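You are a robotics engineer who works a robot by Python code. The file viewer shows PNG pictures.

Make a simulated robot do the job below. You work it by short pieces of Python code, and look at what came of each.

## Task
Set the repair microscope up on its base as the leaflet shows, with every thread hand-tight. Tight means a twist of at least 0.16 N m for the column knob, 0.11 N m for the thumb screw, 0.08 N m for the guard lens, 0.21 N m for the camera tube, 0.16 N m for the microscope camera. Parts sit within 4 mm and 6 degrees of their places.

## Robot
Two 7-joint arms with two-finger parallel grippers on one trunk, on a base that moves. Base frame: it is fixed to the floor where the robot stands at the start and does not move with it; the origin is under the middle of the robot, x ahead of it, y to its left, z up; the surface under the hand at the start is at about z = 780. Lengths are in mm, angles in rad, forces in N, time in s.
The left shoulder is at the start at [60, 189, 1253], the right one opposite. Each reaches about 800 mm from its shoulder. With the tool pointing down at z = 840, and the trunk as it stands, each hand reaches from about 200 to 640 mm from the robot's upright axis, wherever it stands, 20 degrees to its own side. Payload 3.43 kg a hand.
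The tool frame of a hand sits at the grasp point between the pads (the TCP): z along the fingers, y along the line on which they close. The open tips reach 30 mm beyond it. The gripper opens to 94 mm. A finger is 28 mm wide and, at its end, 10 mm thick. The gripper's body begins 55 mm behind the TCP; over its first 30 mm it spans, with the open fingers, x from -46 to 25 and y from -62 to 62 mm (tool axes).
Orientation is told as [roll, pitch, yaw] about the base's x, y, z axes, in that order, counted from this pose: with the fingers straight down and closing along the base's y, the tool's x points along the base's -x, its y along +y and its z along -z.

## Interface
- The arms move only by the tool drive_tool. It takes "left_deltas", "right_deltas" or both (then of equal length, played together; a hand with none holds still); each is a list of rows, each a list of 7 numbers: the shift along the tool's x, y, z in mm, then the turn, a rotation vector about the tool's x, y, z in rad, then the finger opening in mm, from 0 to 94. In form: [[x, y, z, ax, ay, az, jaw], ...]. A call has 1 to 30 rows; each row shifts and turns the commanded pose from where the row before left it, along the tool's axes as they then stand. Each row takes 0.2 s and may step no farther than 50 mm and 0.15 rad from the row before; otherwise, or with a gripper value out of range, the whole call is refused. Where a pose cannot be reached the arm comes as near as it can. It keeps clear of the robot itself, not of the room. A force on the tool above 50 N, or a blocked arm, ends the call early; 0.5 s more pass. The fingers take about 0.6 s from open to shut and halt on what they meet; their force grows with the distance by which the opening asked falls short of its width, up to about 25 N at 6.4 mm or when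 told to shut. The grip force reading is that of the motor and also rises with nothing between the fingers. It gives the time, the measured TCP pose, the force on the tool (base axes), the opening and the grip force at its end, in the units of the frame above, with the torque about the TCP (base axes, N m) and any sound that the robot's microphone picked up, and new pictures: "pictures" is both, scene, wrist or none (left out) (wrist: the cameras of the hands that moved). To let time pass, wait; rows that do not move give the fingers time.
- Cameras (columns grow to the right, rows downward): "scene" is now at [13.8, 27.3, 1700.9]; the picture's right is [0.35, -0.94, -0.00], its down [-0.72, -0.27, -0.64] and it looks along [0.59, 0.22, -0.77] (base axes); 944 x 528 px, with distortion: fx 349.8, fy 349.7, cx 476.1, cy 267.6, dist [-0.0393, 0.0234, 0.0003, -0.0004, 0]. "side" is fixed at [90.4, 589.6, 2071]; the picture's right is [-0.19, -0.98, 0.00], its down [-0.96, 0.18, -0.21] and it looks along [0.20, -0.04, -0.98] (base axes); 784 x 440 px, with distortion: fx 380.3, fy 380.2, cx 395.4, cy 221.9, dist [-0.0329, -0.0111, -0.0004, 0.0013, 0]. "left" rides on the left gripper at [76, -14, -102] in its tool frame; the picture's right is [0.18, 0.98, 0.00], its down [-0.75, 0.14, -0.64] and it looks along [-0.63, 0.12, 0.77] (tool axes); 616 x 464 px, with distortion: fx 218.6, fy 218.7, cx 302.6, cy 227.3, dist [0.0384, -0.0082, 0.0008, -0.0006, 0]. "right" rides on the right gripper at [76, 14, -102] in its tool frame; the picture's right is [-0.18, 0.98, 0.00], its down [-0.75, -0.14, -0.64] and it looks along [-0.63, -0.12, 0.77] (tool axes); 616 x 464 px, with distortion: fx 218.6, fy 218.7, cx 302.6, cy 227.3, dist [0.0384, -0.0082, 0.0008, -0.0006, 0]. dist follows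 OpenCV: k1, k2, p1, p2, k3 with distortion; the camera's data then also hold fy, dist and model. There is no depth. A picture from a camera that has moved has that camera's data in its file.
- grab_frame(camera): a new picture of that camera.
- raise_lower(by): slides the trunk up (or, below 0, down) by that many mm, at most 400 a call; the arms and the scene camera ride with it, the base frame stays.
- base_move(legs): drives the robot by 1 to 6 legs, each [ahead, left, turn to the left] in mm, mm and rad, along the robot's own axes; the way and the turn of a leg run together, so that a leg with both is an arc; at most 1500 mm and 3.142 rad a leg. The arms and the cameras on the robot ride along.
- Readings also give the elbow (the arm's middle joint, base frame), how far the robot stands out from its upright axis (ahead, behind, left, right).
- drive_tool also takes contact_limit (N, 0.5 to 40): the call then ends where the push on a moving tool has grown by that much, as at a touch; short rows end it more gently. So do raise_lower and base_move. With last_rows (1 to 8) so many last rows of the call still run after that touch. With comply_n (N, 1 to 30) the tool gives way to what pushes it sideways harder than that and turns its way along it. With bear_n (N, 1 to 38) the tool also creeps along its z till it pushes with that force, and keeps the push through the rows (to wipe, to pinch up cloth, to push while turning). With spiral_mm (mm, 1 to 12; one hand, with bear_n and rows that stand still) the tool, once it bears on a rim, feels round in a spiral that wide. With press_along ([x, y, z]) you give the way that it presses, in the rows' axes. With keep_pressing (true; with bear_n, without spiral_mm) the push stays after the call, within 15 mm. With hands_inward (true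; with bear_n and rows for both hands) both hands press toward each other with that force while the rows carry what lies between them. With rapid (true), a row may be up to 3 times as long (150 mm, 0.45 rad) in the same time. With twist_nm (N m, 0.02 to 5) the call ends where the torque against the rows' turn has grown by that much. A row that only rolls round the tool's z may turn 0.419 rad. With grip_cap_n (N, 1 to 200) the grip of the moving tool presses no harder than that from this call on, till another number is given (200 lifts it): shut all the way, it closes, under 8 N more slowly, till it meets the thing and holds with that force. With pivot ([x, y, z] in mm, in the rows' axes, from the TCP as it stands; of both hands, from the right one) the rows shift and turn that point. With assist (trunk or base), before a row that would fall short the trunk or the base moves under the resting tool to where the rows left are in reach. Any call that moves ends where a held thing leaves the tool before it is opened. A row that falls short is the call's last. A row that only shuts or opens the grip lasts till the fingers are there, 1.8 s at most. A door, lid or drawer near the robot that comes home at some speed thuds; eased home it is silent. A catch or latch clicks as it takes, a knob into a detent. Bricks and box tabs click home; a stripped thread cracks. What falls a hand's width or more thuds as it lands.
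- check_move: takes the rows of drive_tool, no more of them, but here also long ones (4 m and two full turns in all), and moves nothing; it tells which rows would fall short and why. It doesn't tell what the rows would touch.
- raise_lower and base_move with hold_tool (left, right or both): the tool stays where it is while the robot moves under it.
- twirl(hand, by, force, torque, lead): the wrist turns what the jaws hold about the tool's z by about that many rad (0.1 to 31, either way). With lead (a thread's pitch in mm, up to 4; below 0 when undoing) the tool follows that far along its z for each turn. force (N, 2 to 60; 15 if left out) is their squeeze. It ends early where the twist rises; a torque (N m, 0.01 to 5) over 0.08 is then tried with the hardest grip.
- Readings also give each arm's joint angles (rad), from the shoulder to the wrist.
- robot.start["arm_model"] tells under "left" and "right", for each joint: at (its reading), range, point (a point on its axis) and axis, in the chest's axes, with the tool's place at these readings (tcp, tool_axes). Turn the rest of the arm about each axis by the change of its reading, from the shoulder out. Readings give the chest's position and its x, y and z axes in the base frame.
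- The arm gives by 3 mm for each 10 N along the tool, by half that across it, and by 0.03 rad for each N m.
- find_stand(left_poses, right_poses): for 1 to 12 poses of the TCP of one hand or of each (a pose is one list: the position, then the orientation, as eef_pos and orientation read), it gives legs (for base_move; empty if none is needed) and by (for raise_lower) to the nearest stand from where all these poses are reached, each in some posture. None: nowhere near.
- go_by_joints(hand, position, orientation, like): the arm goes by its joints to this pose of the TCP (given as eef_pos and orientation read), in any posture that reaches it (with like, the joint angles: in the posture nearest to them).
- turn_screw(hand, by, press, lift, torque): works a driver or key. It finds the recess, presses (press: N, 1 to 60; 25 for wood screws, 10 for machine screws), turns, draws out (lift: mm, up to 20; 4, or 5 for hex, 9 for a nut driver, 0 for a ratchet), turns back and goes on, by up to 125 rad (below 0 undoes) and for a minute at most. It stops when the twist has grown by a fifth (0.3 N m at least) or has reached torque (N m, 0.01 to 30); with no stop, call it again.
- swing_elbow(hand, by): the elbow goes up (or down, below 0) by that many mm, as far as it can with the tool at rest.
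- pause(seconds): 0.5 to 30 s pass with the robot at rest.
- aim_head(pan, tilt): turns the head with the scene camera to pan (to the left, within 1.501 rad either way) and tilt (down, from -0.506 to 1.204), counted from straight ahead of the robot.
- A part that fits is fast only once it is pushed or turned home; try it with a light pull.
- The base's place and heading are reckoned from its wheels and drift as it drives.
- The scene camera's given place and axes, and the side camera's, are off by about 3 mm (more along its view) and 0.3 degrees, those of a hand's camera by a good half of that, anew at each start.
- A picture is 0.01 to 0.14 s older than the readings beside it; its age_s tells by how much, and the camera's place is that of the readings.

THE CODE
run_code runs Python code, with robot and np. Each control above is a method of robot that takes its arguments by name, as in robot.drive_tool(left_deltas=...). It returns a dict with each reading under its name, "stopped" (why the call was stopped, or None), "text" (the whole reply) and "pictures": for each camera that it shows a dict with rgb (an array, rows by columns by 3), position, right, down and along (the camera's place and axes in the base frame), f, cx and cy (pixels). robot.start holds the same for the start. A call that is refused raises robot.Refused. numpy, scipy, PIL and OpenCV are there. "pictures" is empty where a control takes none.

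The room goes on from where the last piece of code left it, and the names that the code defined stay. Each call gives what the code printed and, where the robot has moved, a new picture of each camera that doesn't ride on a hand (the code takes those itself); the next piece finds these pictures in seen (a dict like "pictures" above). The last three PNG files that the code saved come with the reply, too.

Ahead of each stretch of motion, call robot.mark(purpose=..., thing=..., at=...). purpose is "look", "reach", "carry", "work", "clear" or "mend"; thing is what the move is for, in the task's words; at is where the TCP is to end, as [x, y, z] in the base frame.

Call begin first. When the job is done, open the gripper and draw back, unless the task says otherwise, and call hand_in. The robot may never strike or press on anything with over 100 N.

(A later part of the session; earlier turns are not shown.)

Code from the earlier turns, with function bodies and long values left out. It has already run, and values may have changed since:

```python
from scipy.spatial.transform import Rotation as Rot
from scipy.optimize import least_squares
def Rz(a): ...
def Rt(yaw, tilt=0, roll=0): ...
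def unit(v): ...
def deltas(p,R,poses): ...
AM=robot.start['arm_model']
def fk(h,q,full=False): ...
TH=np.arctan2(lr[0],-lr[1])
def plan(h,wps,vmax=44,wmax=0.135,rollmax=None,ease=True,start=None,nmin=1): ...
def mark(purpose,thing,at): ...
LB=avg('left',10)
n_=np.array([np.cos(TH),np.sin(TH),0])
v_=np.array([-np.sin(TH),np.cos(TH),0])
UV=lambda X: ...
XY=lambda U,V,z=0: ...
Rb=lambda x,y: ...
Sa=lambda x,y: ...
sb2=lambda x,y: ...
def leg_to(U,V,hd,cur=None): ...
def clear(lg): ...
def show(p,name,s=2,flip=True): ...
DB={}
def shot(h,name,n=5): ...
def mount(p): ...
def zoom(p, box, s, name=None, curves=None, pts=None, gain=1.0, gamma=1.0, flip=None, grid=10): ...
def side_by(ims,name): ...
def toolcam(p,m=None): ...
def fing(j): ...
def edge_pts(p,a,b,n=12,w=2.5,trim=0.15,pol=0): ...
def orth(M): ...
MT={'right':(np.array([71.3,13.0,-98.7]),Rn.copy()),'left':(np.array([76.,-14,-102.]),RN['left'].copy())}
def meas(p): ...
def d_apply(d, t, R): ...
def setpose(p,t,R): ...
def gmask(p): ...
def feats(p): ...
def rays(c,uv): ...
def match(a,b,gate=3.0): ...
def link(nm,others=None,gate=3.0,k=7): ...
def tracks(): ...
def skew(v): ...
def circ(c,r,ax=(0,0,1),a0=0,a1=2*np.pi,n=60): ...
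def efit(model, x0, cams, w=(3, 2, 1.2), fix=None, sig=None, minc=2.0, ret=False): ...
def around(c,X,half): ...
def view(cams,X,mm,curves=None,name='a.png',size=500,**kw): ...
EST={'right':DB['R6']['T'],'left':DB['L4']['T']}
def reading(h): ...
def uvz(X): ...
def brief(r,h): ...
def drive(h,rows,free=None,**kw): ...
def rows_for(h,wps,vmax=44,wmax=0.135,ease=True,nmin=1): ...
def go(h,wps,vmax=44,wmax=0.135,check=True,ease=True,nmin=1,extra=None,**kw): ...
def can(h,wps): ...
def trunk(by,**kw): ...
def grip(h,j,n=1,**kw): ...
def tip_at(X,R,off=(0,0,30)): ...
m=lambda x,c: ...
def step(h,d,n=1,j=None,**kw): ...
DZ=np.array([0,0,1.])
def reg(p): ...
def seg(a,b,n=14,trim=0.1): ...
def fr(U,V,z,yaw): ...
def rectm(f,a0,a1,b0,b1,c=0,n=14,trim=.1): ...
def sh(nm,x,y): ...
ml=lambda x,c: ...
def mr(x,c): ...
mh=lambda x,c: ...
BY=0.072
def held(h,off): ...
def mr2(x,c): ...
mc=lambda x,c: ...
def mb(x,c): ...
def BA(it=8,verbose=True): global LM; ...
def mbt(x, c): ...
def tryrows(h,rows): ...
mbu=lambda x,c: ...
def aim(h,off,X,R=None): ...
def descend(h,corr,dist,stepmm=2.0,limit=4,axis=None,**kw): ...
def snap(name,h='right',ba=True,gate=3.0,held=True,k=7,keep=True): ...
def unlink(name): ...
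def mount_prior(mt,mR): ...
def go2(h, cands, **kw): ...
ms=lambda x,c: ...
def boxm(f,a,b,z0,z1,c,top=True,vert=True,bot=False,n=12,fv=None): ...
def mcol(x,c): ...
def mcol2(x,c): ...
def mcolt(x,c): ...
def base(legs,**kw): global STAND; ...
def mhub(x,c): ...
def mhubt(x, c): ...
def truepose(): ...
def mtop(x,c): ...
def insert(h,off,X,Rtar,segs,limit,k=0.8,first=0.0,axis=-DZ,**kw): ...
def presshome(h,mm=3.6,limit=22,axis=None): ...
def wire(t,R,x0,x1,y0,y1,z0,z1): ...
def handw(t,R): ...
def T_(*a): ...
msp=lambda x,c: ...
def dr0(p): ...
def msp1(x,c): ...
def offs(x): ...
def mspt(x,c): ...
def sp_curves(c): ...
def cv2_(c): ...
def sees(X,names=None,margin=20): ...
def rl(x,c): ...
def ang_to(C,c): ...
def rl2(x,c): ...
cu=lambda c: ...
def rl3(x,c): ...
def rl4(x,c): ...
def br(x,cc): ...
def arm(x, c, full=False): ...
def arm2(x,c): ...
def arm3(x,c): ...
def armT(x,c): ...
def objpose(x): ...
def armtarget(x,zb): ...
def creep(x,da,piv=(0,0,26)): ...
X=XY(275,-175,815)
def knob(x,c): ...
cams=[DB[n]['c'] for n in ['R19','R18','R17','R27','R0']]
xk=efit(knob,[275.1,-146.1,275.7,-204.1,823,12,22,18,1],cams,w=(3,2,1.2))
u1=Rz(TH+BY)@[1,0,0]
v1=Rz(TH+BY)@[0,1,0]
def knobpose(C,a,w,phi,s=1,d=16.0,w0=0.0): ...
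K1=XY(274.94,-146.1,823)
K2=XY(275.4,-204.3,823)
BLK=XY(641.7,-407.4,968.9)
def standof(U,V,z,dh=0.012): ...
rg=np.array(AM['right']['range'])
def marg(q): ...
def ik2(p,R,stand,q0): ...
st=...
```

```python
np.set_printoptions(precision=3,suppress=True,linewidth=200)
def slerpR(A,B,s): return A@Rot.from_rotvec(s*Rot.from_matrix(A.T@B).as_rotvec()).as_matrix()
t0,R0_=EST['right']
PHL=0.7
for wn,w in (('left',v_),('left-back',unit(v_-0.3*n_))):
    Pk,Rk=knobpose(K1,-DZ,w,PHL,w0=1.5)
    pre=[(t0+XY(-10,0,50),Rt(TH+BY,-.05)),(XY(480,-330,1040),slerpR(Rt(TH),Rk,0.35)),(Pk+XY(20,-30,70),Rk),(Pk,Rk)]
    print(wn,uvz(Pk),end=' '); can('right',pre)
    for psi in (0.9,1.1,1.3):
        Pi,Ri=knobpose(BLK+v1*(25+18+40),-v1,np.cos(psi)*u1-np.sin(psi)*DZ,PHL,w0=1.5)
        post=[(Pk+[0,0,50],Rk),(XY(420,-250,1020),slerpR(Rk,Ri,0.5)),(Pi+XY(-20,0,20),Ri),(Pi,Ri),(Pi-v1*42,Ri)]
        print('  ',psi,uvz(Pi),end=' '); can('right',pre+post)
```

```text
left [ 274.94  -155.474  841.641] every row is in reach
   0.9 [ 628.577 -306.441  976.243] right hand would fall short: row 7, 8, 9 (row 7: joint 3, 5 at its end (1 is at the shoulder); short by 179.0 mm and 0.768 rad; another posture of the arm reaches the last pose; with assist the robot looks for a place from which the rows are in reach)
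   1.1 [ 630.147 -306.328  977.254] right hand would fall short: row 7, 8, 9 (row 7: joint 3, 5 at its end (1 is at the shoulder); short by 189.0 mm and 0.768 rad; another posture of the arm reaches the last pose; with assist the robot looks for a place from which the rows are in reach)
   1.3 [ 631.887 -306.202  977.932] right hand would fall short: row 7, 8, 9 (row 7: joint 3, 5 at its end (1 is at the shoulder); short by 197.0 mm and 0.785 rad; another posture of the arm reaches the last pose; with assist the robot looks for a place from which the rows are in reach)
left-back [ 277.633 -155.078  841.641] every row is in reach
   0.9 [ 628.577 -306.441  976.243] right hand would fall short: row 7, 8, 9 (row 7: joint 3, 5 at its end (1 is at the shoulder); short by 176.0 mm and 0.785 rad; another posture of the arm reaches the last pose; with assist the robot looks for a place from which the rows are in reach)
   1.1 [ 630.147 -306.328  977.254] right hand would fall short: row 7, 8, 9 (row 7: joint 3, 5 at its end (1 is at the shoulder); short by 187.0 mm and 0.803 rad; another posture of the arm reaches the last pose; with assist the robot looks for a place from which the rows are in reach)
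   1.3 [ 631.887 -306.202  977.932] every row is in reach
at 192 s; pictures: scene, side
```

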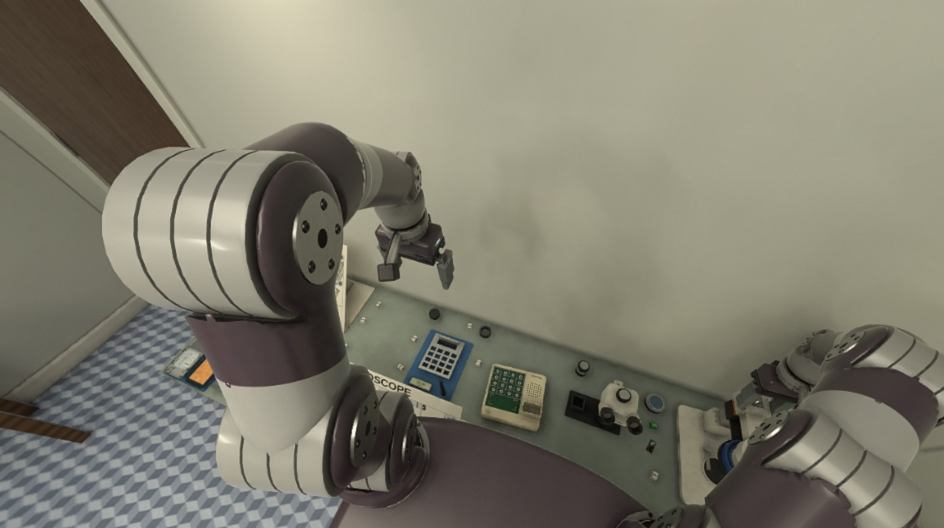

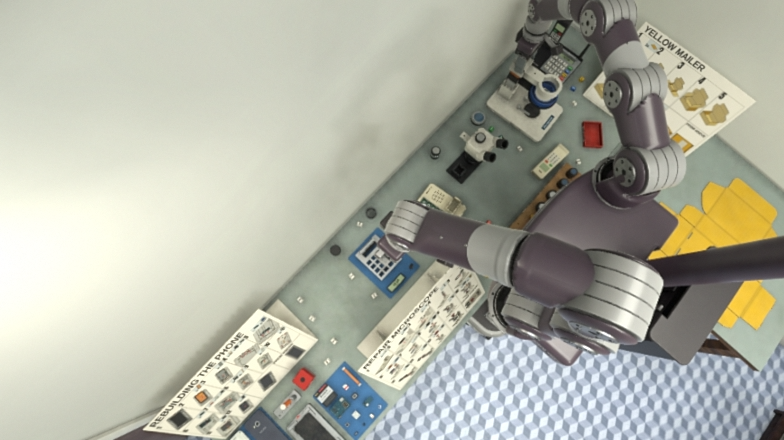

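```python
def shoulder():
    x,y,h=truepose(); return np.array([x,y,0])+Rz(h)@[58.5,-189,0]
def align(R,z):
    a=np.cross(R[:,2],z); s=np.linalg.norm(a); an=np.arctan2(s,np.dot(R[:,2],z))
    return Rot.from_rotvec(a/(s+1e-12)*an).as_matrix()@R
def inplane(P,beta,Rref):
    # TCP at P; tool leans outward by beta within the arm's vertical plane
    r=np.array(P)-shoulder(); r[2]=0; r=unit(r); return np.array(P,float),align(Rref,np.sin(beta)*r-np.cos(beta)*DZ)
print(uvz(shoulder()))
Pk,Rk=knobpose(K1,-DZ,unit(v_-0.3*n_),PHL,w0=1.5)
pre=[(t0+XY(-10,0,50),Rt(TH+BY,-.05)),(XY(480,-330,1040),slerpR(Rt(TH),Rk,0.35)),(Pk+XY(20,-30,70),Rk),(Pk,Rk)]
for psi in (0.9,1.1,1.3):
    Pi,Ri=knobpose(BLK+v1*(25+18+40),-v1,np.cos(psi)*u1-np.sin(psi)*DZ,PHL,w0=1.5)
    post=[(Pk+[0,0,45],Rk),inplane(XY(350,-230,940),-.3,slerpR(Rk,Ri,.25)),inplane(XY(420,-270,990),.15,slerpR(Rk,Ri,.5)),inplane(XY(510,-300,1020),.65,slerpR(Rk,Ri,.75)),(Pi+XY(-20,0,20),Ri),(Pi,Ri),(Pi-v1*42,Ri)]
    print('  ',psi,uvz(Pi),end=' '); can('right',pre+post)
```

```text
[ 226.53  -130.199    0.   ]
   0.9 [ 628.577 -306.441  976.243] right hand would fall short: row 7, 8, 9, 10, 11 (row 7: joint 3 at its end (1 is at the shoulder); short by 19.0 mm and 0.105 rad; another posture of the arm reaches the last pose; with assist the robot looks for a place from which the rows are in reach)
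   1.1 [ 630.147 -306.328  977.254] every row is in reach
   1.3 [ 631.887 -306.202  977.932] right hand would fall short: row 7, 8, 9, 10, 11 (row 7: joint 3 at its end (1 is at the shoulder); short by 21.0 mm and 0.105 rad; another posture of the arm reaches the last pose; with assist the robot looks for a place from which the rows are in reach)
at 192 s; pictures: scene, side
```

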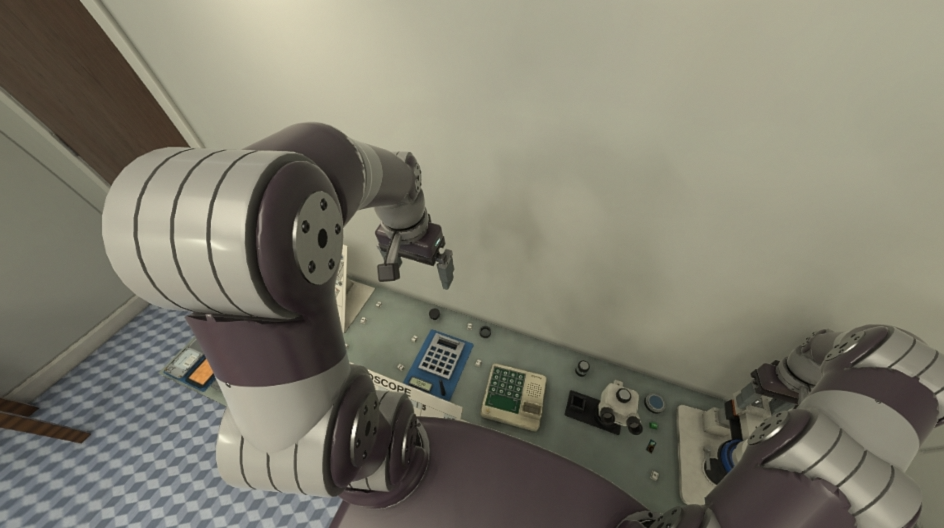

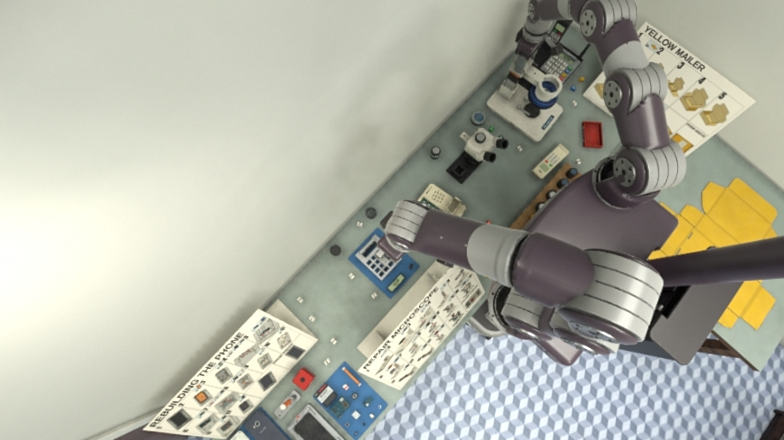

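```python
dn=EST['right'][1].T@(-DZ)
mark('clear','focus arm',t0+XY(-10,0,50))
r=drive('right',[[*(-dn*4),0,0,0,38],[0,0,0,0,0,0,66]])
EST['right']=reading('right')
mark('reach','focus knob',Pk)
cands=[[(t0+XY(-10,0,52),Rt(TH+BY,-.08),66),(XY(480,-330,1040),slerpR(Rt(TH),Rk,s),55),(Pk+XY(25,-30,95),Rk,50),(Pk+[0,0,42],Rk,50)] for s in (.35,.5,.25)]
r=go2('right',cands)
c=snap('R67',held=False); show(DB['R67'],'a.png',2.5)
```

```text
right t 194.1 uvz [ 635.4 -408.7 1005.5] ori [0.003 0.118 0.069] F [ 0.4 -0.3  0.3] T [ 0.01  0.01 -0.02] w 66.0 g 0.2 q [ 0.59  1.28  0.01  1.17 -0.1   0.78 -0.57] chest 1341.7 
   >> stops so far: 1, the hardest at 74 N
right t 198.2 uvz [ 275.5 -155.   881.8] ori [-0.003  0.702 -1.276] F [ 0.1  0.4 -0.5] T [0.01 0.01 0.04] w 50.1 g 0.0 q [ 1.07  1.26  0.76  1.65  0.71  0.22 -0.53] chest 1342.5 
   >> stops so far: 1, the hardest at 74 N
   read-pred [-2.1  0.1 -1.8] [1. 3. 5.]
R67 {'R18': 1, 'R17': 7, 'R20': 1, 'R19': 0, 'R27': 0, 'R55': 1, 'R4': 0}
BA 39 pics 2871 pts med px 0.16 mount [ 71.829  12.871 -98.782] [-0.236 -2.393 -2.837] drift {3: array([5.886, 0.484, 5.551])}
   R67 inl 9 true-read [-0.   0.   0.2 -0.4  0.3 -0.2]
   est [ 274.64 -154.69  881.74] [-0.003  0.702 -1.278]
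at 198 s; pictures: scene, side, a.png
```

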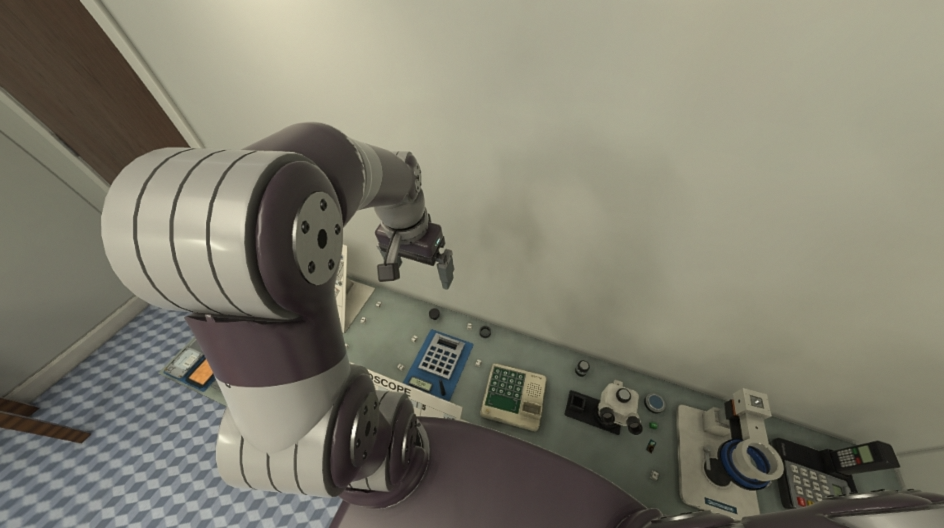

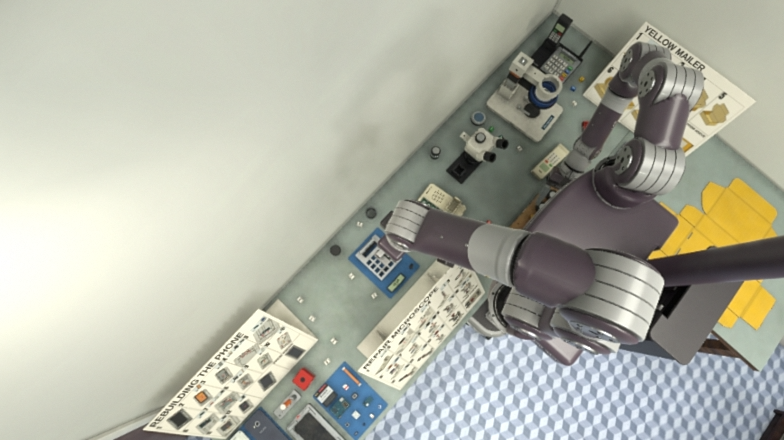

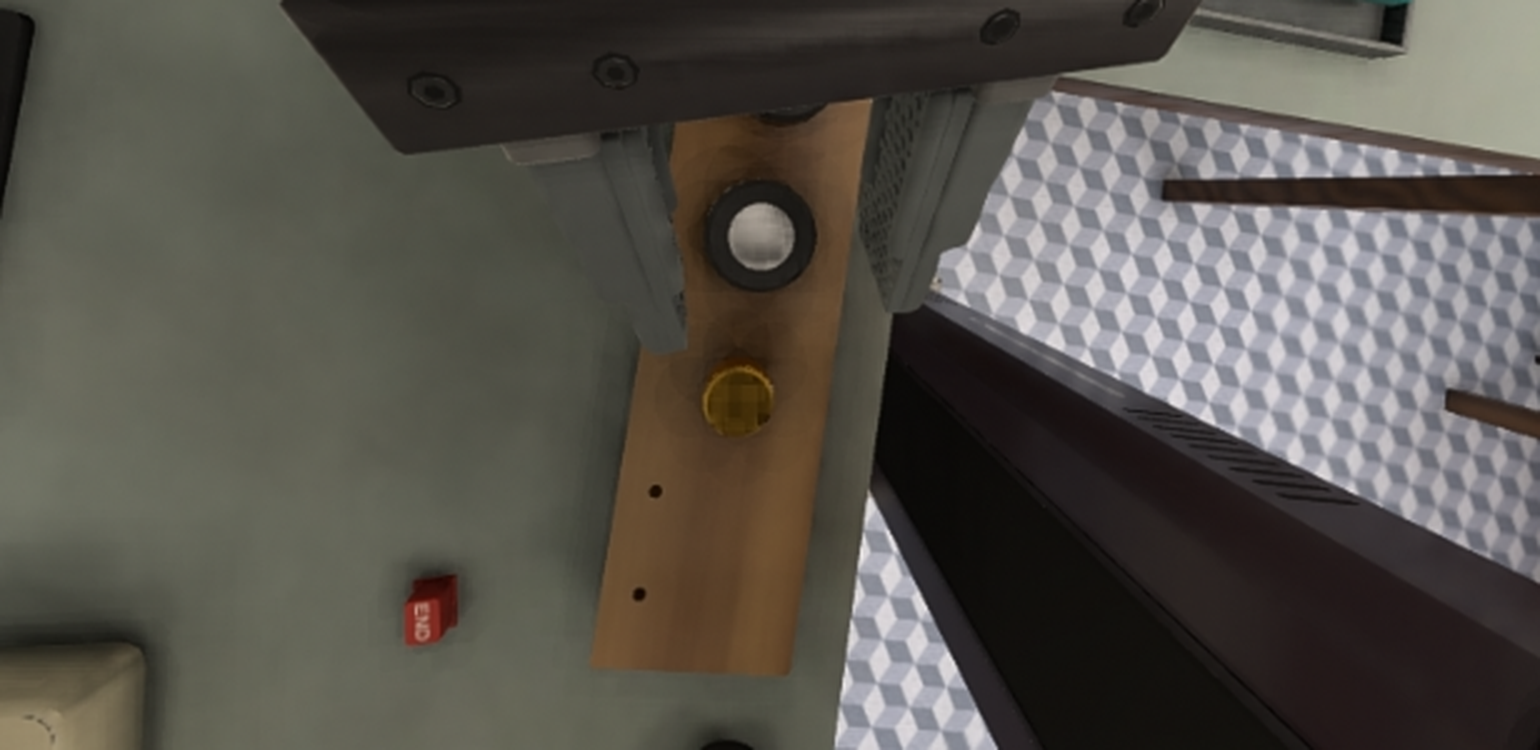

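```python
unlink('R67')
def disc(x,c): return [circ(XY(*x[:3]),11.0,n=50)]
x=efit(disc,uvz(K1),[c],w=(3,2,1.2),fix=[2]); K1b=XY(*x)
Pk,Rk=knobpose(K1b,-DZ,unit(v_-0.3*n_),PHL,w0=1.5)
r=go('right',[(Pk+[0,0,18],Rk,48)],vmax=25)
r=insert('right',[0,0,0],Pk,Rk,[(3,4),(3,(EST['right'][0][2]-Pk[2]-12)/3)],4)
c=snap('R68',ba=False); x=efit(disc,x,[c],w=(2,1.2)); t,R=EST['right']; print(R.T@(XY(*x)-t), Rk.T@(K1b-Pk))
view([c],K1b,45,lambda c:disc(x,c)+[circ(XY(*x)-[0,0,1.6],18.8)],size=800,gamma=.7)
```

```text
fit [ 272.307 -144.251  823.   ] n 50 med 0.07
right t 198.9 uvz [ 275.3 -152.6  859.2] ori [ 0.007  0.699 -1.268] F [-0.7  0.6  0. ] T [-0.03 -0.03 -0.02] w 47.6 g 0.0 q [ 1.07  1.34  0.75  1.57  0.71  0.22 -0.53] chest 1342.5 
   >> stops so far: 1, the hardest at 74 N
   read-pred [ 0.3  0.6 -0.4] [ 1. -5.  7.]
   corr [-0.072 -0.147  0.   ] [-0.001  0.001 -0.002]
right t 200.6 uvz [ 277.6 -154.9  843. ] ori [-0.001  0.7   -1.284] F [-0.2  0.1 -0.5] T [-0.04  0.    0.03] w 47.6 g 0.1 q [ 1.07  1.42  0.7   1.52  0.67  0.24 -0.48] chest 1342.5 
   >> stops so far: 1, the hardest at 74 N
   read-pred [ 2.6 -1.7  1.4] [-0.  1. -4.]
   est [ 275.67 -153.61  841.98] [-0.    0.7  -1.28]
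   fit [ 271.653 -142.28   821.69 ] n 38 med 0.11
[-3.887 -0.598 23.256] [-4.84  -0.    20.296]
at 201 s; pictures: scene, side, a.png
```

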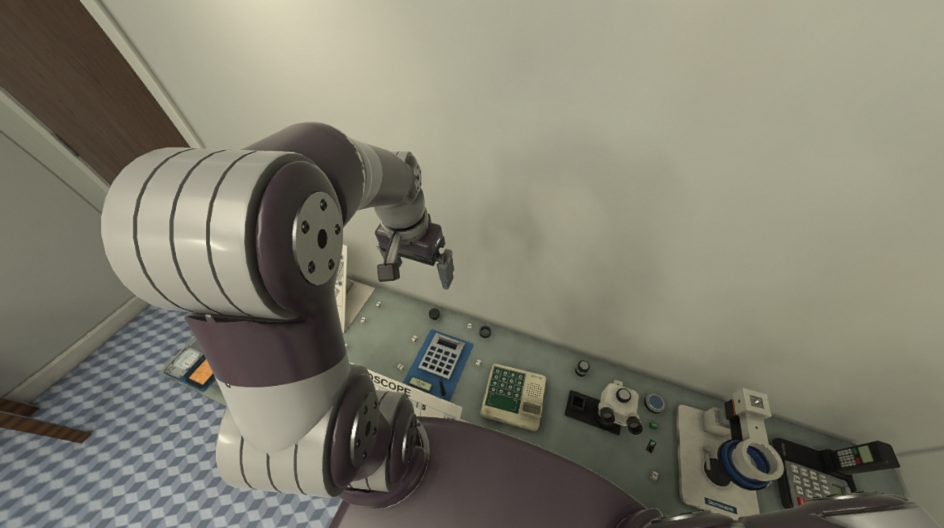

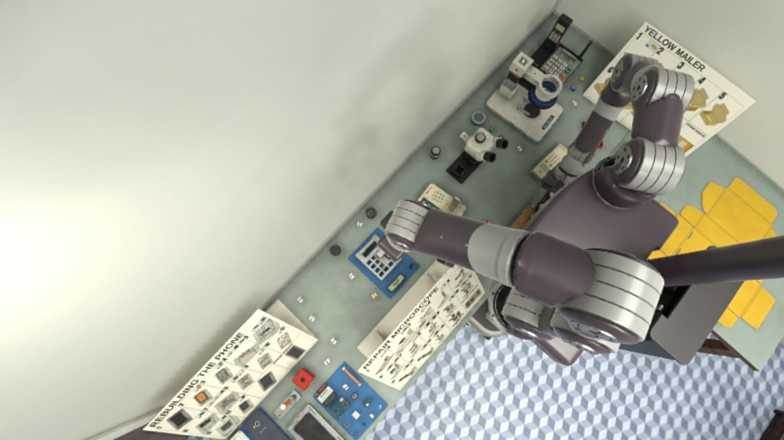

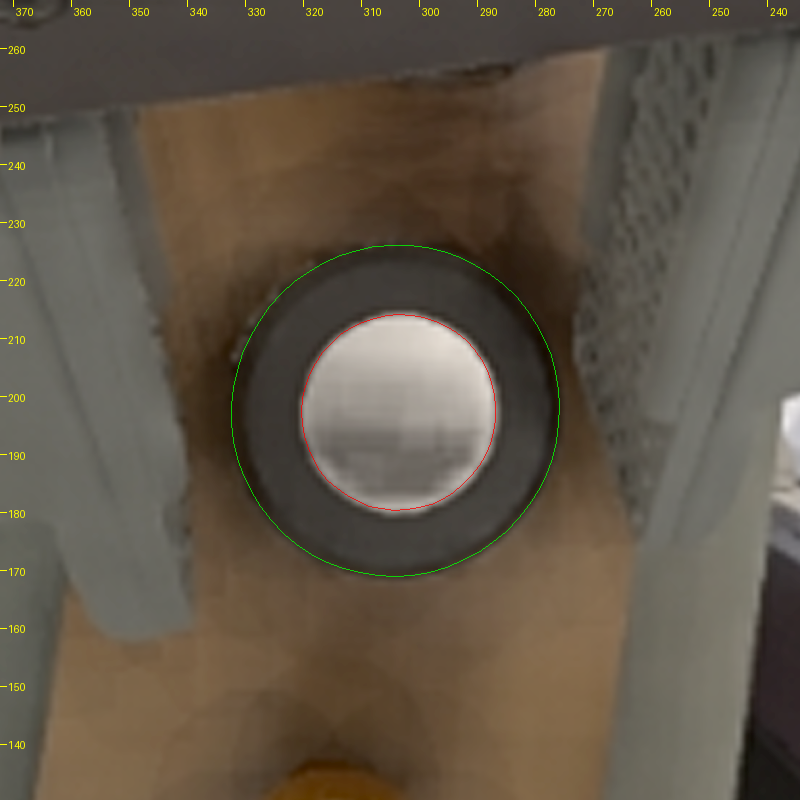

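```python
def disc(x,c): return [(circ(XY(*x[:3]),11.0,n=50),POL)]
for POL in (1,-1):
    xx=efit(disc,x,[c],w=(3,2,1.2)); print(POL,R.T@(XY(*xx)-t))
```

```text
fit [ 272.565 -143.867  823.254] n 29 med 0.20
1 [-4.242 -0.179 20.911]
   fit [ 271.829 -142.32   823.172] n 50 med 0.06
-1 [-3.    -0.441 22.065]
at 201 s; pictures: none, as the robot has not moved
```

```python
POL=-1
wT=np.array([np.cos(PHL),0,np.sin(PHL)]); aT=np.array([-np.sin(PHL),0,np.cos(PHL)])
r=drive('right',[[*(wT*2.0+[0,-0.35,0]),0,0,0,44],[0,0,0,0,0,0,26]])
c=snap('R69',ba=False); tc0=toolcam(DB['R69'],MT['right']); Rgrip=EST['right'][1].copy(); print(reading('right')[1].T@(-DZ), Rgrip.T@(-DZ))
def discT(x,c): return [(circ(x[:3],11.0,-aT,n=50),POL)]
k0=efit(discT,[-4.6,0,20.8],[tc0],w=(3,2,1.2))
Pi,Ri=knobpose(BLK+v1*(25+18),-v1,np.cos(1.1)*u1-np.sin(1.1)*DZ,PHL,w0=1.5)
mark('carry','focus knob',Pi)
r=step('right',[0,0,24],3,contact_limit=12)
c=snap('R70',ba=False); tc=toolcam(DB['R70'],MT['right']); k1=efit(discT,k0,[tc],w=(3,2,1.2))
side_by([zoom(q,(255,150,355,250),7,curves=[discT(k1,q)[0][0],circ(k1+aT*1.6,18.8,aT)],gamma=.7) for q in (tc0,tc)],'a.png')
```

```text
right t 201.8 uvz [ 275.7 -153.7  842.6] ori [-0.002  0.698 -1.284] F [ 1.  -3.4  2.4] T [-0.08 -0.   -0.04] w 35.7 g 24.8 q [ 1.06  1.41  0.72  1.52  0.69  0.23 -0.49] chest 1342.5 
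   >> stops so far: 1, the hardest at 74 N
   read-pred [ 0.9 -1.9  0.6] [-2.  1. -2.]
   est [ 274.99 -152.26  842.14] [-0.001  0.7   -1.281]
[-0.643  0.002  0.766] [-0.644  0.001  0.765]
   fit [-4.546  0.11  21.965] n 50 med 0.08
right t 203.2 uvz [ 275.8 -151.1  867. ] ori [-0.001  0.7   -1.284] F [ 0.4 -0.6  0.1] T [-0.01 -0.    0.  ] w 35.7 g 24.2 q [ 1.07  1.32  0.73  1.62  0.76  0.22 -0.57] chest 1340.5 
   >> stops so far: 1, the hardest at 74 N
   read-pred [0.8 1.1 0.9] [ 0.  0. -2.]
   est [ 275.18 -151.98  866.35] [-0.001  0.7   -1.282]
   fit [-4.487  0.114 21.874] n 50 med 0.08
at 203 s; pictures: scene, side, a.png
```

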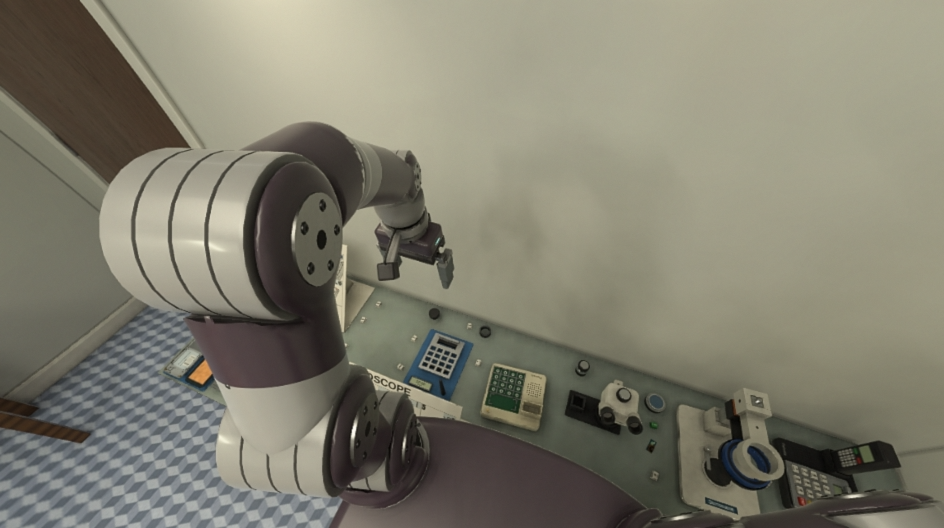

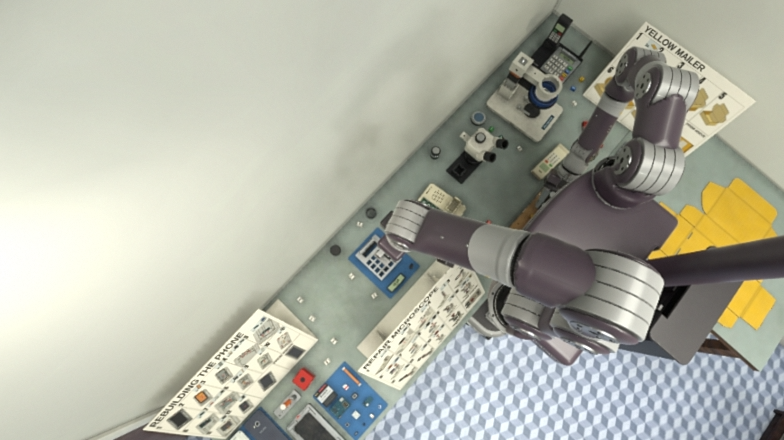

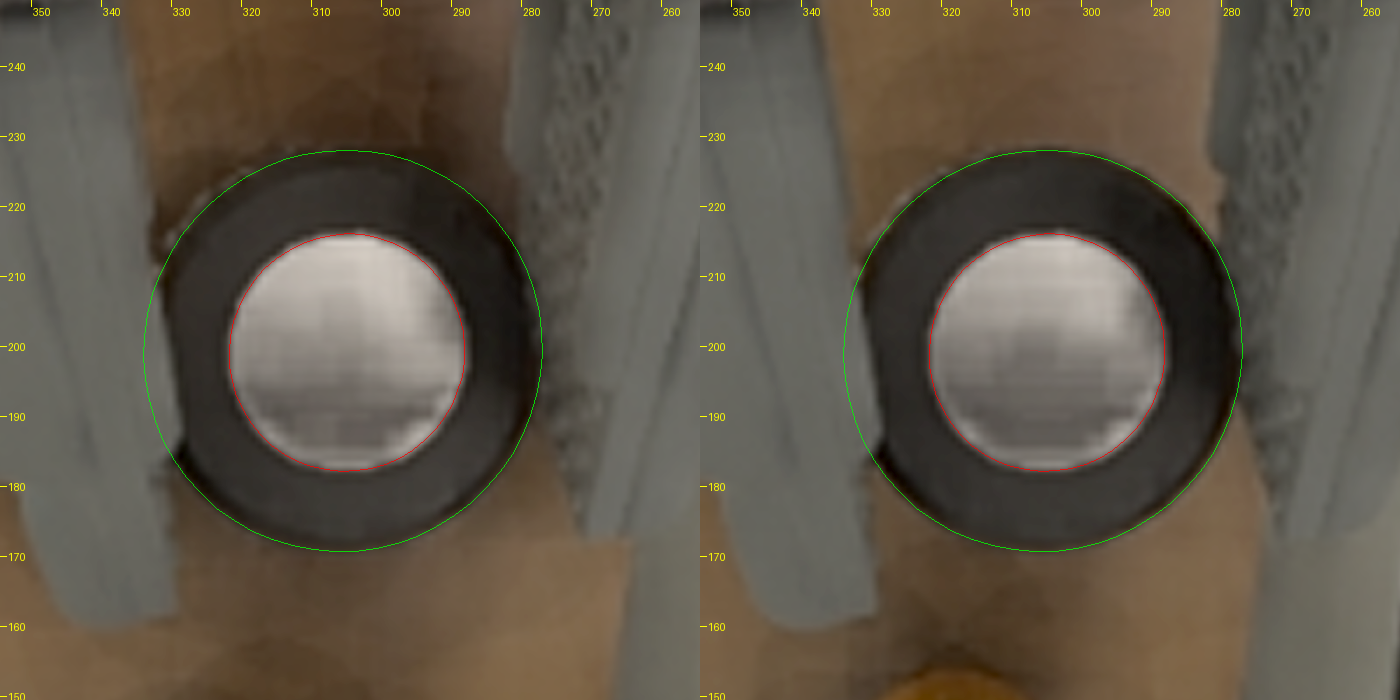

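```python
def knobR(a,w,aT,wT):
    a=unit(a); w=unit(w-a*np.dot(w,a)); return np.c_[a,w,np.cross(a,w)]@np.c_[aT,wT,np.cross(aT,wT)].T
t,R=EST['right']; ok=None
for psi in (1.1,1.0,1.2,0.9,1.3):
    w=np.cos(psi)*u1-np.sin(psi)*DZ; Ri=knobR(-v1,w,aT,wT); Pi=BLK+v1*43-Ri@k1; PA=Pi+v1*38-w*52
    for b1,b2,b3 in ((-.3,.15,.65),(-.35,.05,.55),(-.2,.3,.75),(-.4,0,.45)):
        wps=[(t+[0,0,25],R),inplane(XY(350,-230,940),b1,slerpR(R,Ri,.25)),inplane(XY(420,-270,990),b2,slerpR(R,Ri,.5)),inplane(XY(510,-300,1025),b3,slerpR(R,Ri,.75)),(PA,Ri)]
        rows=rows_for('right',wps); 
        ex=deltas(PA,Ri,[(Pi+v1*16,Ri,26),(Pi,Ri,26)])
        tx=tryrows('right',rows+ex); print(psi,b1,len(rows),tx[:70])
        if 'every row' in tx: ok=wps; break
    if ok: break
print(uvz(PA),uvz(Pi))
```

```text
1.1 -0.3 17 right hand would fall short: row 10, 11, 12, 13, 14, 15, 16, 17, 18, 1
1.1 -0.35 17 right hand would fall short: row 11, 12, 13, 14, 15, 16, 17, 18, 19 (r
1.1 -0.2 17 right hand would fall short: row 9, 10, 11, 12, 13, 14, 15, 16, 17, 18
1.1 -0.4 17 right hand would fall short: row 11, 12, 13, 14, 15, 16, 17, 18, 19 (r
1.0 -0.3 17 right hand would fall short: row 10, 11, 12, 13, 14, 15, 16, 17, 18, 1
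1.0 -0.35 17 right hand would fall short: row 11, 12, 13, 14, 15, 16, 17, 18, 19 (r
1.0 -0.2 17 right hand would fall short: row 9, 10, 11, 12, 13, 14, 15, 16, 17, 18
1.0 -0.4 17 right hand would fall short: row 11, 12, 13, 14, 15, 16, 17, 18, 19 (r
1.2 -0.3 17 right hand would fall short: row 10, 11, 12, 13, 14, 15, 16, 17, 18, 1
1.2 -0.35 17 right hand would fall short: row 11, 12, 13, 14, 15, 16, 17, 18, 19 (r
1.2 -0.2 17 right hand would fall short: row 8, 9, 10, 11, 12, 13, 14, 15, 16, 17,
1.2 -0.4 16 right hand would fall short: row 11, 12, 13, 14, 15, 16, 17, 18 (row 1
0.9 -0.3 17 right hand would fall short: row 10, 11, 12, 13, 14, 15, 16, 17, 18, 1
0.9 -0.35 17 right hand would fall short: row 11, 12, 13, 14, 15, 16, 17, 18, 19 (r
0.9 -0.2 17 right hand would fall short: row 9, 10, 11, 12, 13, 14, 15, 16, 17, 18
0.9 -0.4 17 right hand would fall short: row 11, 12, 13, 14, 15, 16, 17, 18, 19 (r
1.3 -0.3 17 right hand would fall short: row 9, 10, 11, 12, 13, 14, 15, 16, 17, 18
1.3 -0.35 17 every row is in reach
[ 617.634 -308.254 1029.246] [ 634.242 -345.155  979.141]
at 203 s; pictures: scene, side
```

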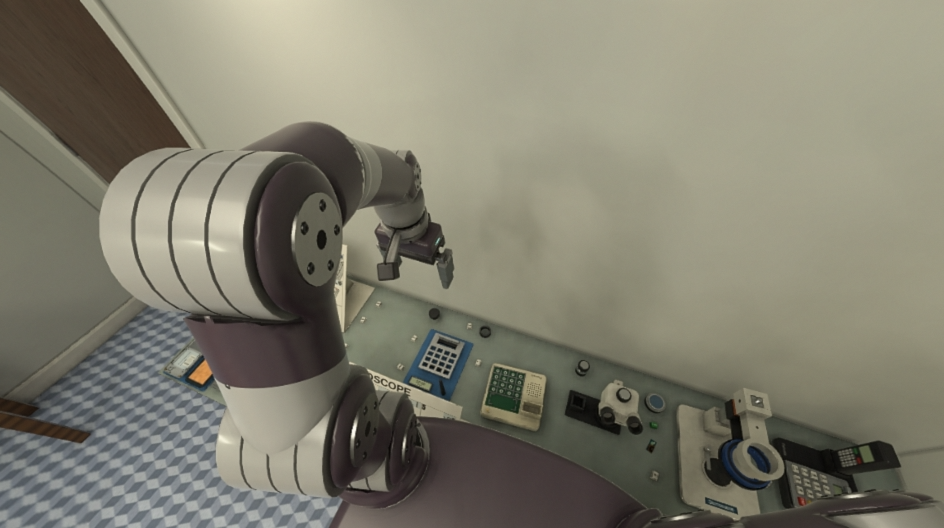

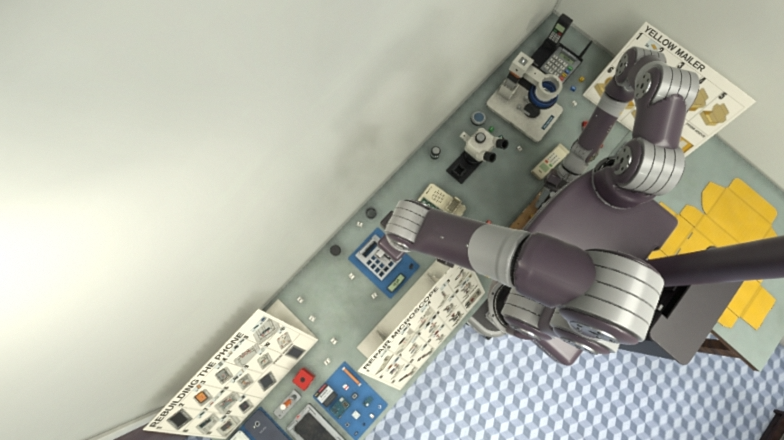

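```python
psi=1.05; w=np.cos(psi)*u1-np.sin(psi)*DZ; Ri=knobR(-v1,w,aT,wT); Pi=BLK+v1*43-Ri@k1; PA=Pi+v1*38-w*52
ex=deltas(PA,Ri,[(Pi+v1*16,Ri,26),(Pi,Ri,26)])
good=[]
for i,(A,B,C) in enumerate([((330,-230,890,-.3),(400,-270,915,.1),(490,-280,985,.6)),
              ((330,-230,890,-.3),(410,-280,915,.15),(500,-290,990,.5)),
              ((340,-240,900,-.3),(430,-290,940,.1),(530,-300,1010,.45)),
              ((310,-230,890,-.3),(380,-290,915,.2),(480,-310,990,.7)),
              ((360,-220,890,-.3),(420,-240,930,.1),(510,-260,1000,.5))]):
    wps=[(t+[0,0,15],R)]+[inplane(XY(*q[:3]),q[3],slerpR(R,Ri,s)) for q,s in zip((A,B,C),(.25,.5,.75))]+[(PA,Ri)]
    rows=rows_for('right',wps); tx=tryrows('right',rows+ex); print(i,len(rows),tx[:220])
    if 'every row' in tx: good.append(wps)
```

```text
0 16 right hand would fall short: row 8, 9, 10, 11, 12, 13, 14, 15, 16, 17, 18 (row 8: joint 3, 5 at its end (1 is at the shoulder); short by 17.0 mm and 0.105 rad; another posture of the arm reaches the last pose; with assis
1 16 right hand would fall short: row 8, 9, 10, 11, 12, 13, 14, 15, 16, 17, 18 (row 8: joint 3, 5 at its end (1 is at the shoulder); short by 8.0 mm and 0.052 rad; another posture of the arm reaches the last pose; with assist
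2 16 right hand would fall short: row 11, 12, 13, 14, 15, 16, 17, 18 (row 11: joint 3, 5 at its end (1 is at the shoulder); short by 29.0 mm and 0.122 rad; another posture of the arm reaches the last pose; with assist the rob
3 16 right hand would fall short: row 8, 9, 10, 11, 12, 13, 14, 15, 16, 17, 18 (row 8: joint 3, 5 at its end (1 is at the shoulder); short by 23.0 mm and 0.14 rad; another posture of the arm reaches the last pose; with assist
4 17 right hand would fall short: row 9, 10, 11, 12, 13, 14, 15, 16, 17, 18, 19 (row 9: joint 3, 5 at its end (1 is at the shoulder); short by 19.0 mm and 0.087 rad; another posture of the arm reaches the last pose; with assi
at 203 s; pictures: scene, side
```

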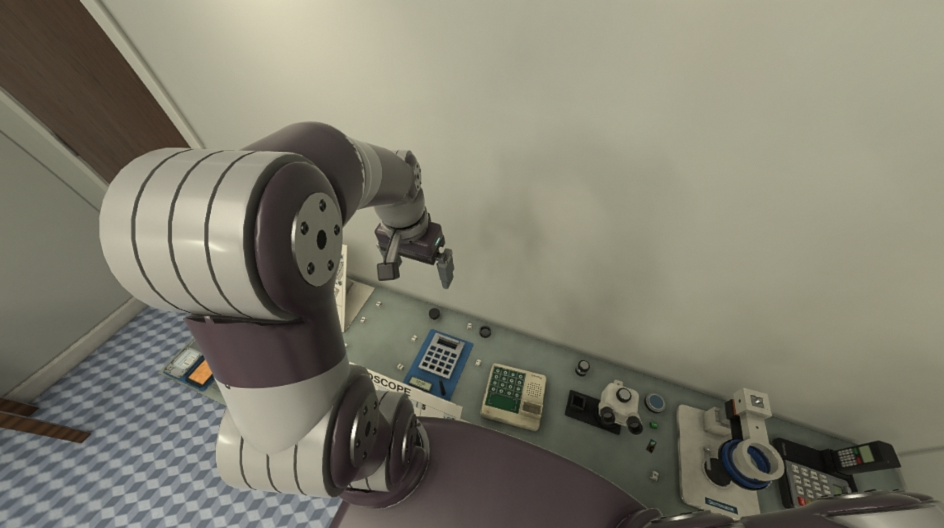

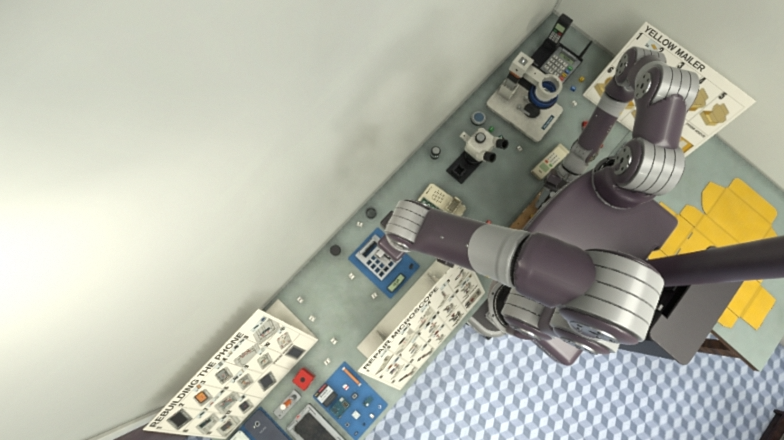

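```python
def plane_path(pts,R0,R1,s0,s1,n=3):
    # pts: (U,V,z,beta); dense in-plane waypoints
    pts=np.array(pts,float); out=[]; m=len(pts)-1
    for k in np.linspace(0,m,m*n+1):
        q=np.array([np.interp(k,np.arange(m+1),pts[:,i]) for i in range(4)]); out.append(inplane(XY(*q[:3]),q[3],slerpR(R0,R1,s0+(s1-s0)*k/m)))
    return out
good=[]
for i,pts in enumerate([[(300,-200,905,-.65),(380,-260,940,-.1),(500,-290,1000,.5)],
              [(310,-195,905,-.62),(400,-250,950,0),(510,-280,1010,.55)],
              [(295,-205,905,-.7),(370,-270,930,-.1),(490,-300,1000,.5)]]):
    wps=[(t+[0,0,12],R)]+plane_path(pts,R,Ri,.05,.75)+[(PA,Ri)]
    rows=rows_for('right',wps); tx=tryrows('right',rows+ex); print(i,len(rows),tx[:220])
    if 'every row' in tx: good.append(wps)
```

```text
0 18 every row is in reach
1 18 every row is in reach
2 18 every row is in reach
at 203 s; pictures: scene, side
```

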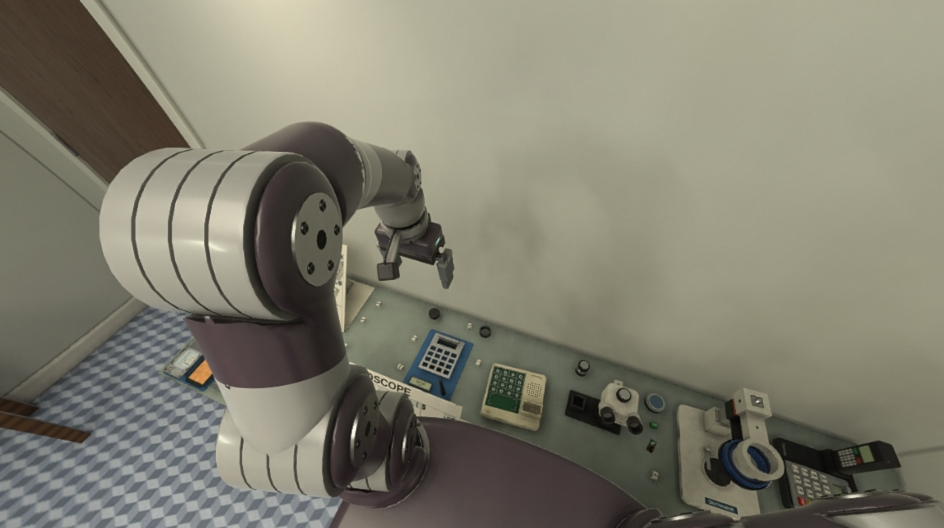

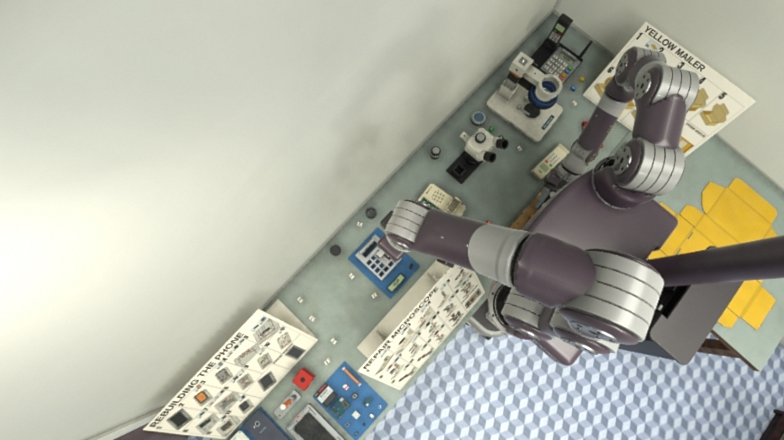

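```python
def boxpts(x,y,z,st=7):
    g=[np.linspace(a,b,max(2,int(np.ceil((b-a)/st))+1)) for a,b in (x,y,z)]; P=np.stack(np.meshgrid(*g,indexing='ij'),-1).reshape(-1,3)
    m=np.zeros(len(P),bool)
    for i in range(3): m|=(P[:,i]==g[i][0])|(P[:,i]==g[i][-1])
    return P[m]
def cylpts(r,z0,z1,st=10): 
    a=np.linspace(0,2*np.pi,int(2*np.pi*r/st),endpoint=False); return np.array([[r*np.cos(q),r*np.sin(q),z] for z in np.linspace(z0,z1,int((z1-z0)/st)+2) for q in a])
HB={'housing':np.r_[boxpts((-25,25),(-50,50),(-105,-55)),boxpts((-46,-25),(-30,30),(-105,-70))],'flange':cylpts(40,-160,-105),'wrist':cylpts(52,-250,-160),'camera':np.r_[boxpts((64,102),(-8,36),(-132,-93)),boxpts((25,66),(-5,30),(-132,-112))]}
def handpts(j):
    h=dict(HB); j=j/2; f=np.r_[boxpts((-14,14),(j,j+10),(17.5,33.5),4),boxpts((-14,14),(j-2.5,j+18),(-55,17.5),5)]; h['fingers']=np.r_[f,f*[1,-1,1]]; return h
def sd_box(c,half,R=np.eye(3)):
    def f(P): d=np.abs((P-c)@R)-half; return np.linalg.norm(np.maximum(d,0),axis=1)+np.minimum(d.max(1),0)
    return f
def sd_cyl(a,b,r):
    L=np.linalg.norm(b-a); ax=(b-a)/L
    def f(P): 
        s=(P-a)@ax; d=np.c_[np.linalg.norm(P-a-s[:,None]*ax,axis=1)-r,np.abs(s-L/2)-L/2]; return np.linalg.norm(np.maximum(d,0),axis=1)+np.minimum(d.max(1),0)
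    return f
def ubox(U0,U1,V0,V1,z0,z1): return sd_box(XY((U0+U1)/2,(V0+V1)/2,(z0+z1)/2),np.array([U1-U0,V1-V0,z1-z0])/2,Rz(TH))
def vcyl(U,V,r,z0,z1): return sd_cyl(XY(U,V,z0),XY(U,V,z1),r)
RM=Rz(TH+BY); C0_=XY(641.7,-407.45,0)
def M(a,b,z): return C0_+RM@np.array([a,b,0.])+[0,0,z]
def mbox(a0,a1,b0,b1,z0,z1): return sd_box(M((a0+a1)/2,(b0+b1)/2,(z0+z1)/2),np.array([a1-a0,b1-b0,z1-z0])/2,RM)
OB={'bench':ubox(205,731,-900,1200,700,777),'wall':ubox(758,900,-900,1200,0,2000),'rack':ubox(238,314,-345,20,777,805),
 'base':mbox(-205,40,-85,85,777,795),'tower':mbox(-22,22,-22,22,795,865),'column':mbox(-18,18,-18,18,865,949),'block':mbox(-25,25,-25,25,949,989),'stud':sd_cyl(M(0,0,989),M(0,0,1003),4),
 'beam':mbox(-80,-25,-18,18,947,973),'armring':sd_cyl(M(-115,0,946),M(-115,0,972),38),'bracket':mbox(-70,-18,-12,12,897,909),'brring':sd_cyl(M(-115,0,896),M(-115,0,909),50),'light':sd_cyl(M(-115,0,902),M(-115,0,923),46),
 'clips':mbox(-80,-66,-26,26,795,822),'head':ubox(540,620,-178,-102,800,922),'port':vcyl(580,-140,18,920,933),'tubes':ubox(493,560,-188,-91,880,951),'tab':ubox(615,642,-150,-130,855,863),
 'thumb':vcyl(274.8,-94.5,12,804,828),'K2':vcyl(275.4,-204.3,19,804,823),'eye1':vcyl(275.4,-259.2,16,804,839),'eye2':vcyl(275.4,-312,16,804,839),
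 'guard':vcyl(651,-262.2,26,777,798),'ctube':vcyl(674.5,-49.2,18,777,821),'cream':ubox(330,400,-385,-225,777,802),'phone':ubox(500,700,-690,-525,777,815),'handset':ubox(640,715,-660,-570,800,960),'antenna':vcyl(525,-690,10,790,900),
 'leaflet':ubox(300,440,190,625,777,1050),'mailer':ubox(130,400,-720,-560,777,1050)}
def clear(poses,skip=(),held=None,top=4):
    res={}
    for i,q in enumerate(poses):
        H=handpts(q[2] if len(q)>2 and q[2] is not None else 50)
        if held is not None: H['held']=held
        for hn,P in H.items():
            W=q[0]+P@q[1].T
            for on,f in OB.items():
                if on in skip or (hn,on) in skip: continue
                d=f(W).min()
                if d<res.get((hn,on),(1e9,))[0]: res[(hn,on)]=(d,i)
    o=sorted(res.items(),key=lambda kv:kv[1][0])[:top]; print('   clear:',[(k,round(float(v[0]),1),v[1]) for k,v in o]); return o[0][1][0]
def clearp(wps,h='right',**kw): return clear(plan(h,wps,44,0.135,start=EST[h]),**kw)
def cylin(c,ax,r,l0,l1):
    return np.concatenate([circ(np.array(c)+np.array(ax)*l,r,ax,n=24) for l in np.linspace(l0,l1,4)])
KP=np.r_[cylin(k1,aT,19,0,18),cylin(k1,aT,3,18,29)]
clearp([(q[0],q[1],36) for q in good[0]],held=KP); clear([(Pi,Ri,36)],held=KP,top=7)
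sc=seen['side']; zoom(sc,(470,0,760,200),5,'a.png',grid=0,curves=[np.array([XY(130,-560,1050),XY(400,-560,1050),XY(400,-720,777),XY(130,-720,777)])])
```

```text
clear: [(('held', 'K2'), 23.5, 1), (('held', 'thumb'), 25.6, 0), (('held', 'rack'), 26.8, 0), (('held', 'block'), 34.9, 17)]
   clear: [(('held', 'block'), -11.0, 0), (('fingers', 'block'), 3.0, 0), (('held', 'column'), 7.1, 0), (('held', 'beam'), 9.4, 0), (('fingers', 'beam'), 10.1, 0), (('fingers', 'column'), 12.9, 0), (('held', 'stud'), 19.8, 0)]
at 203 s; pictures: a.png
```

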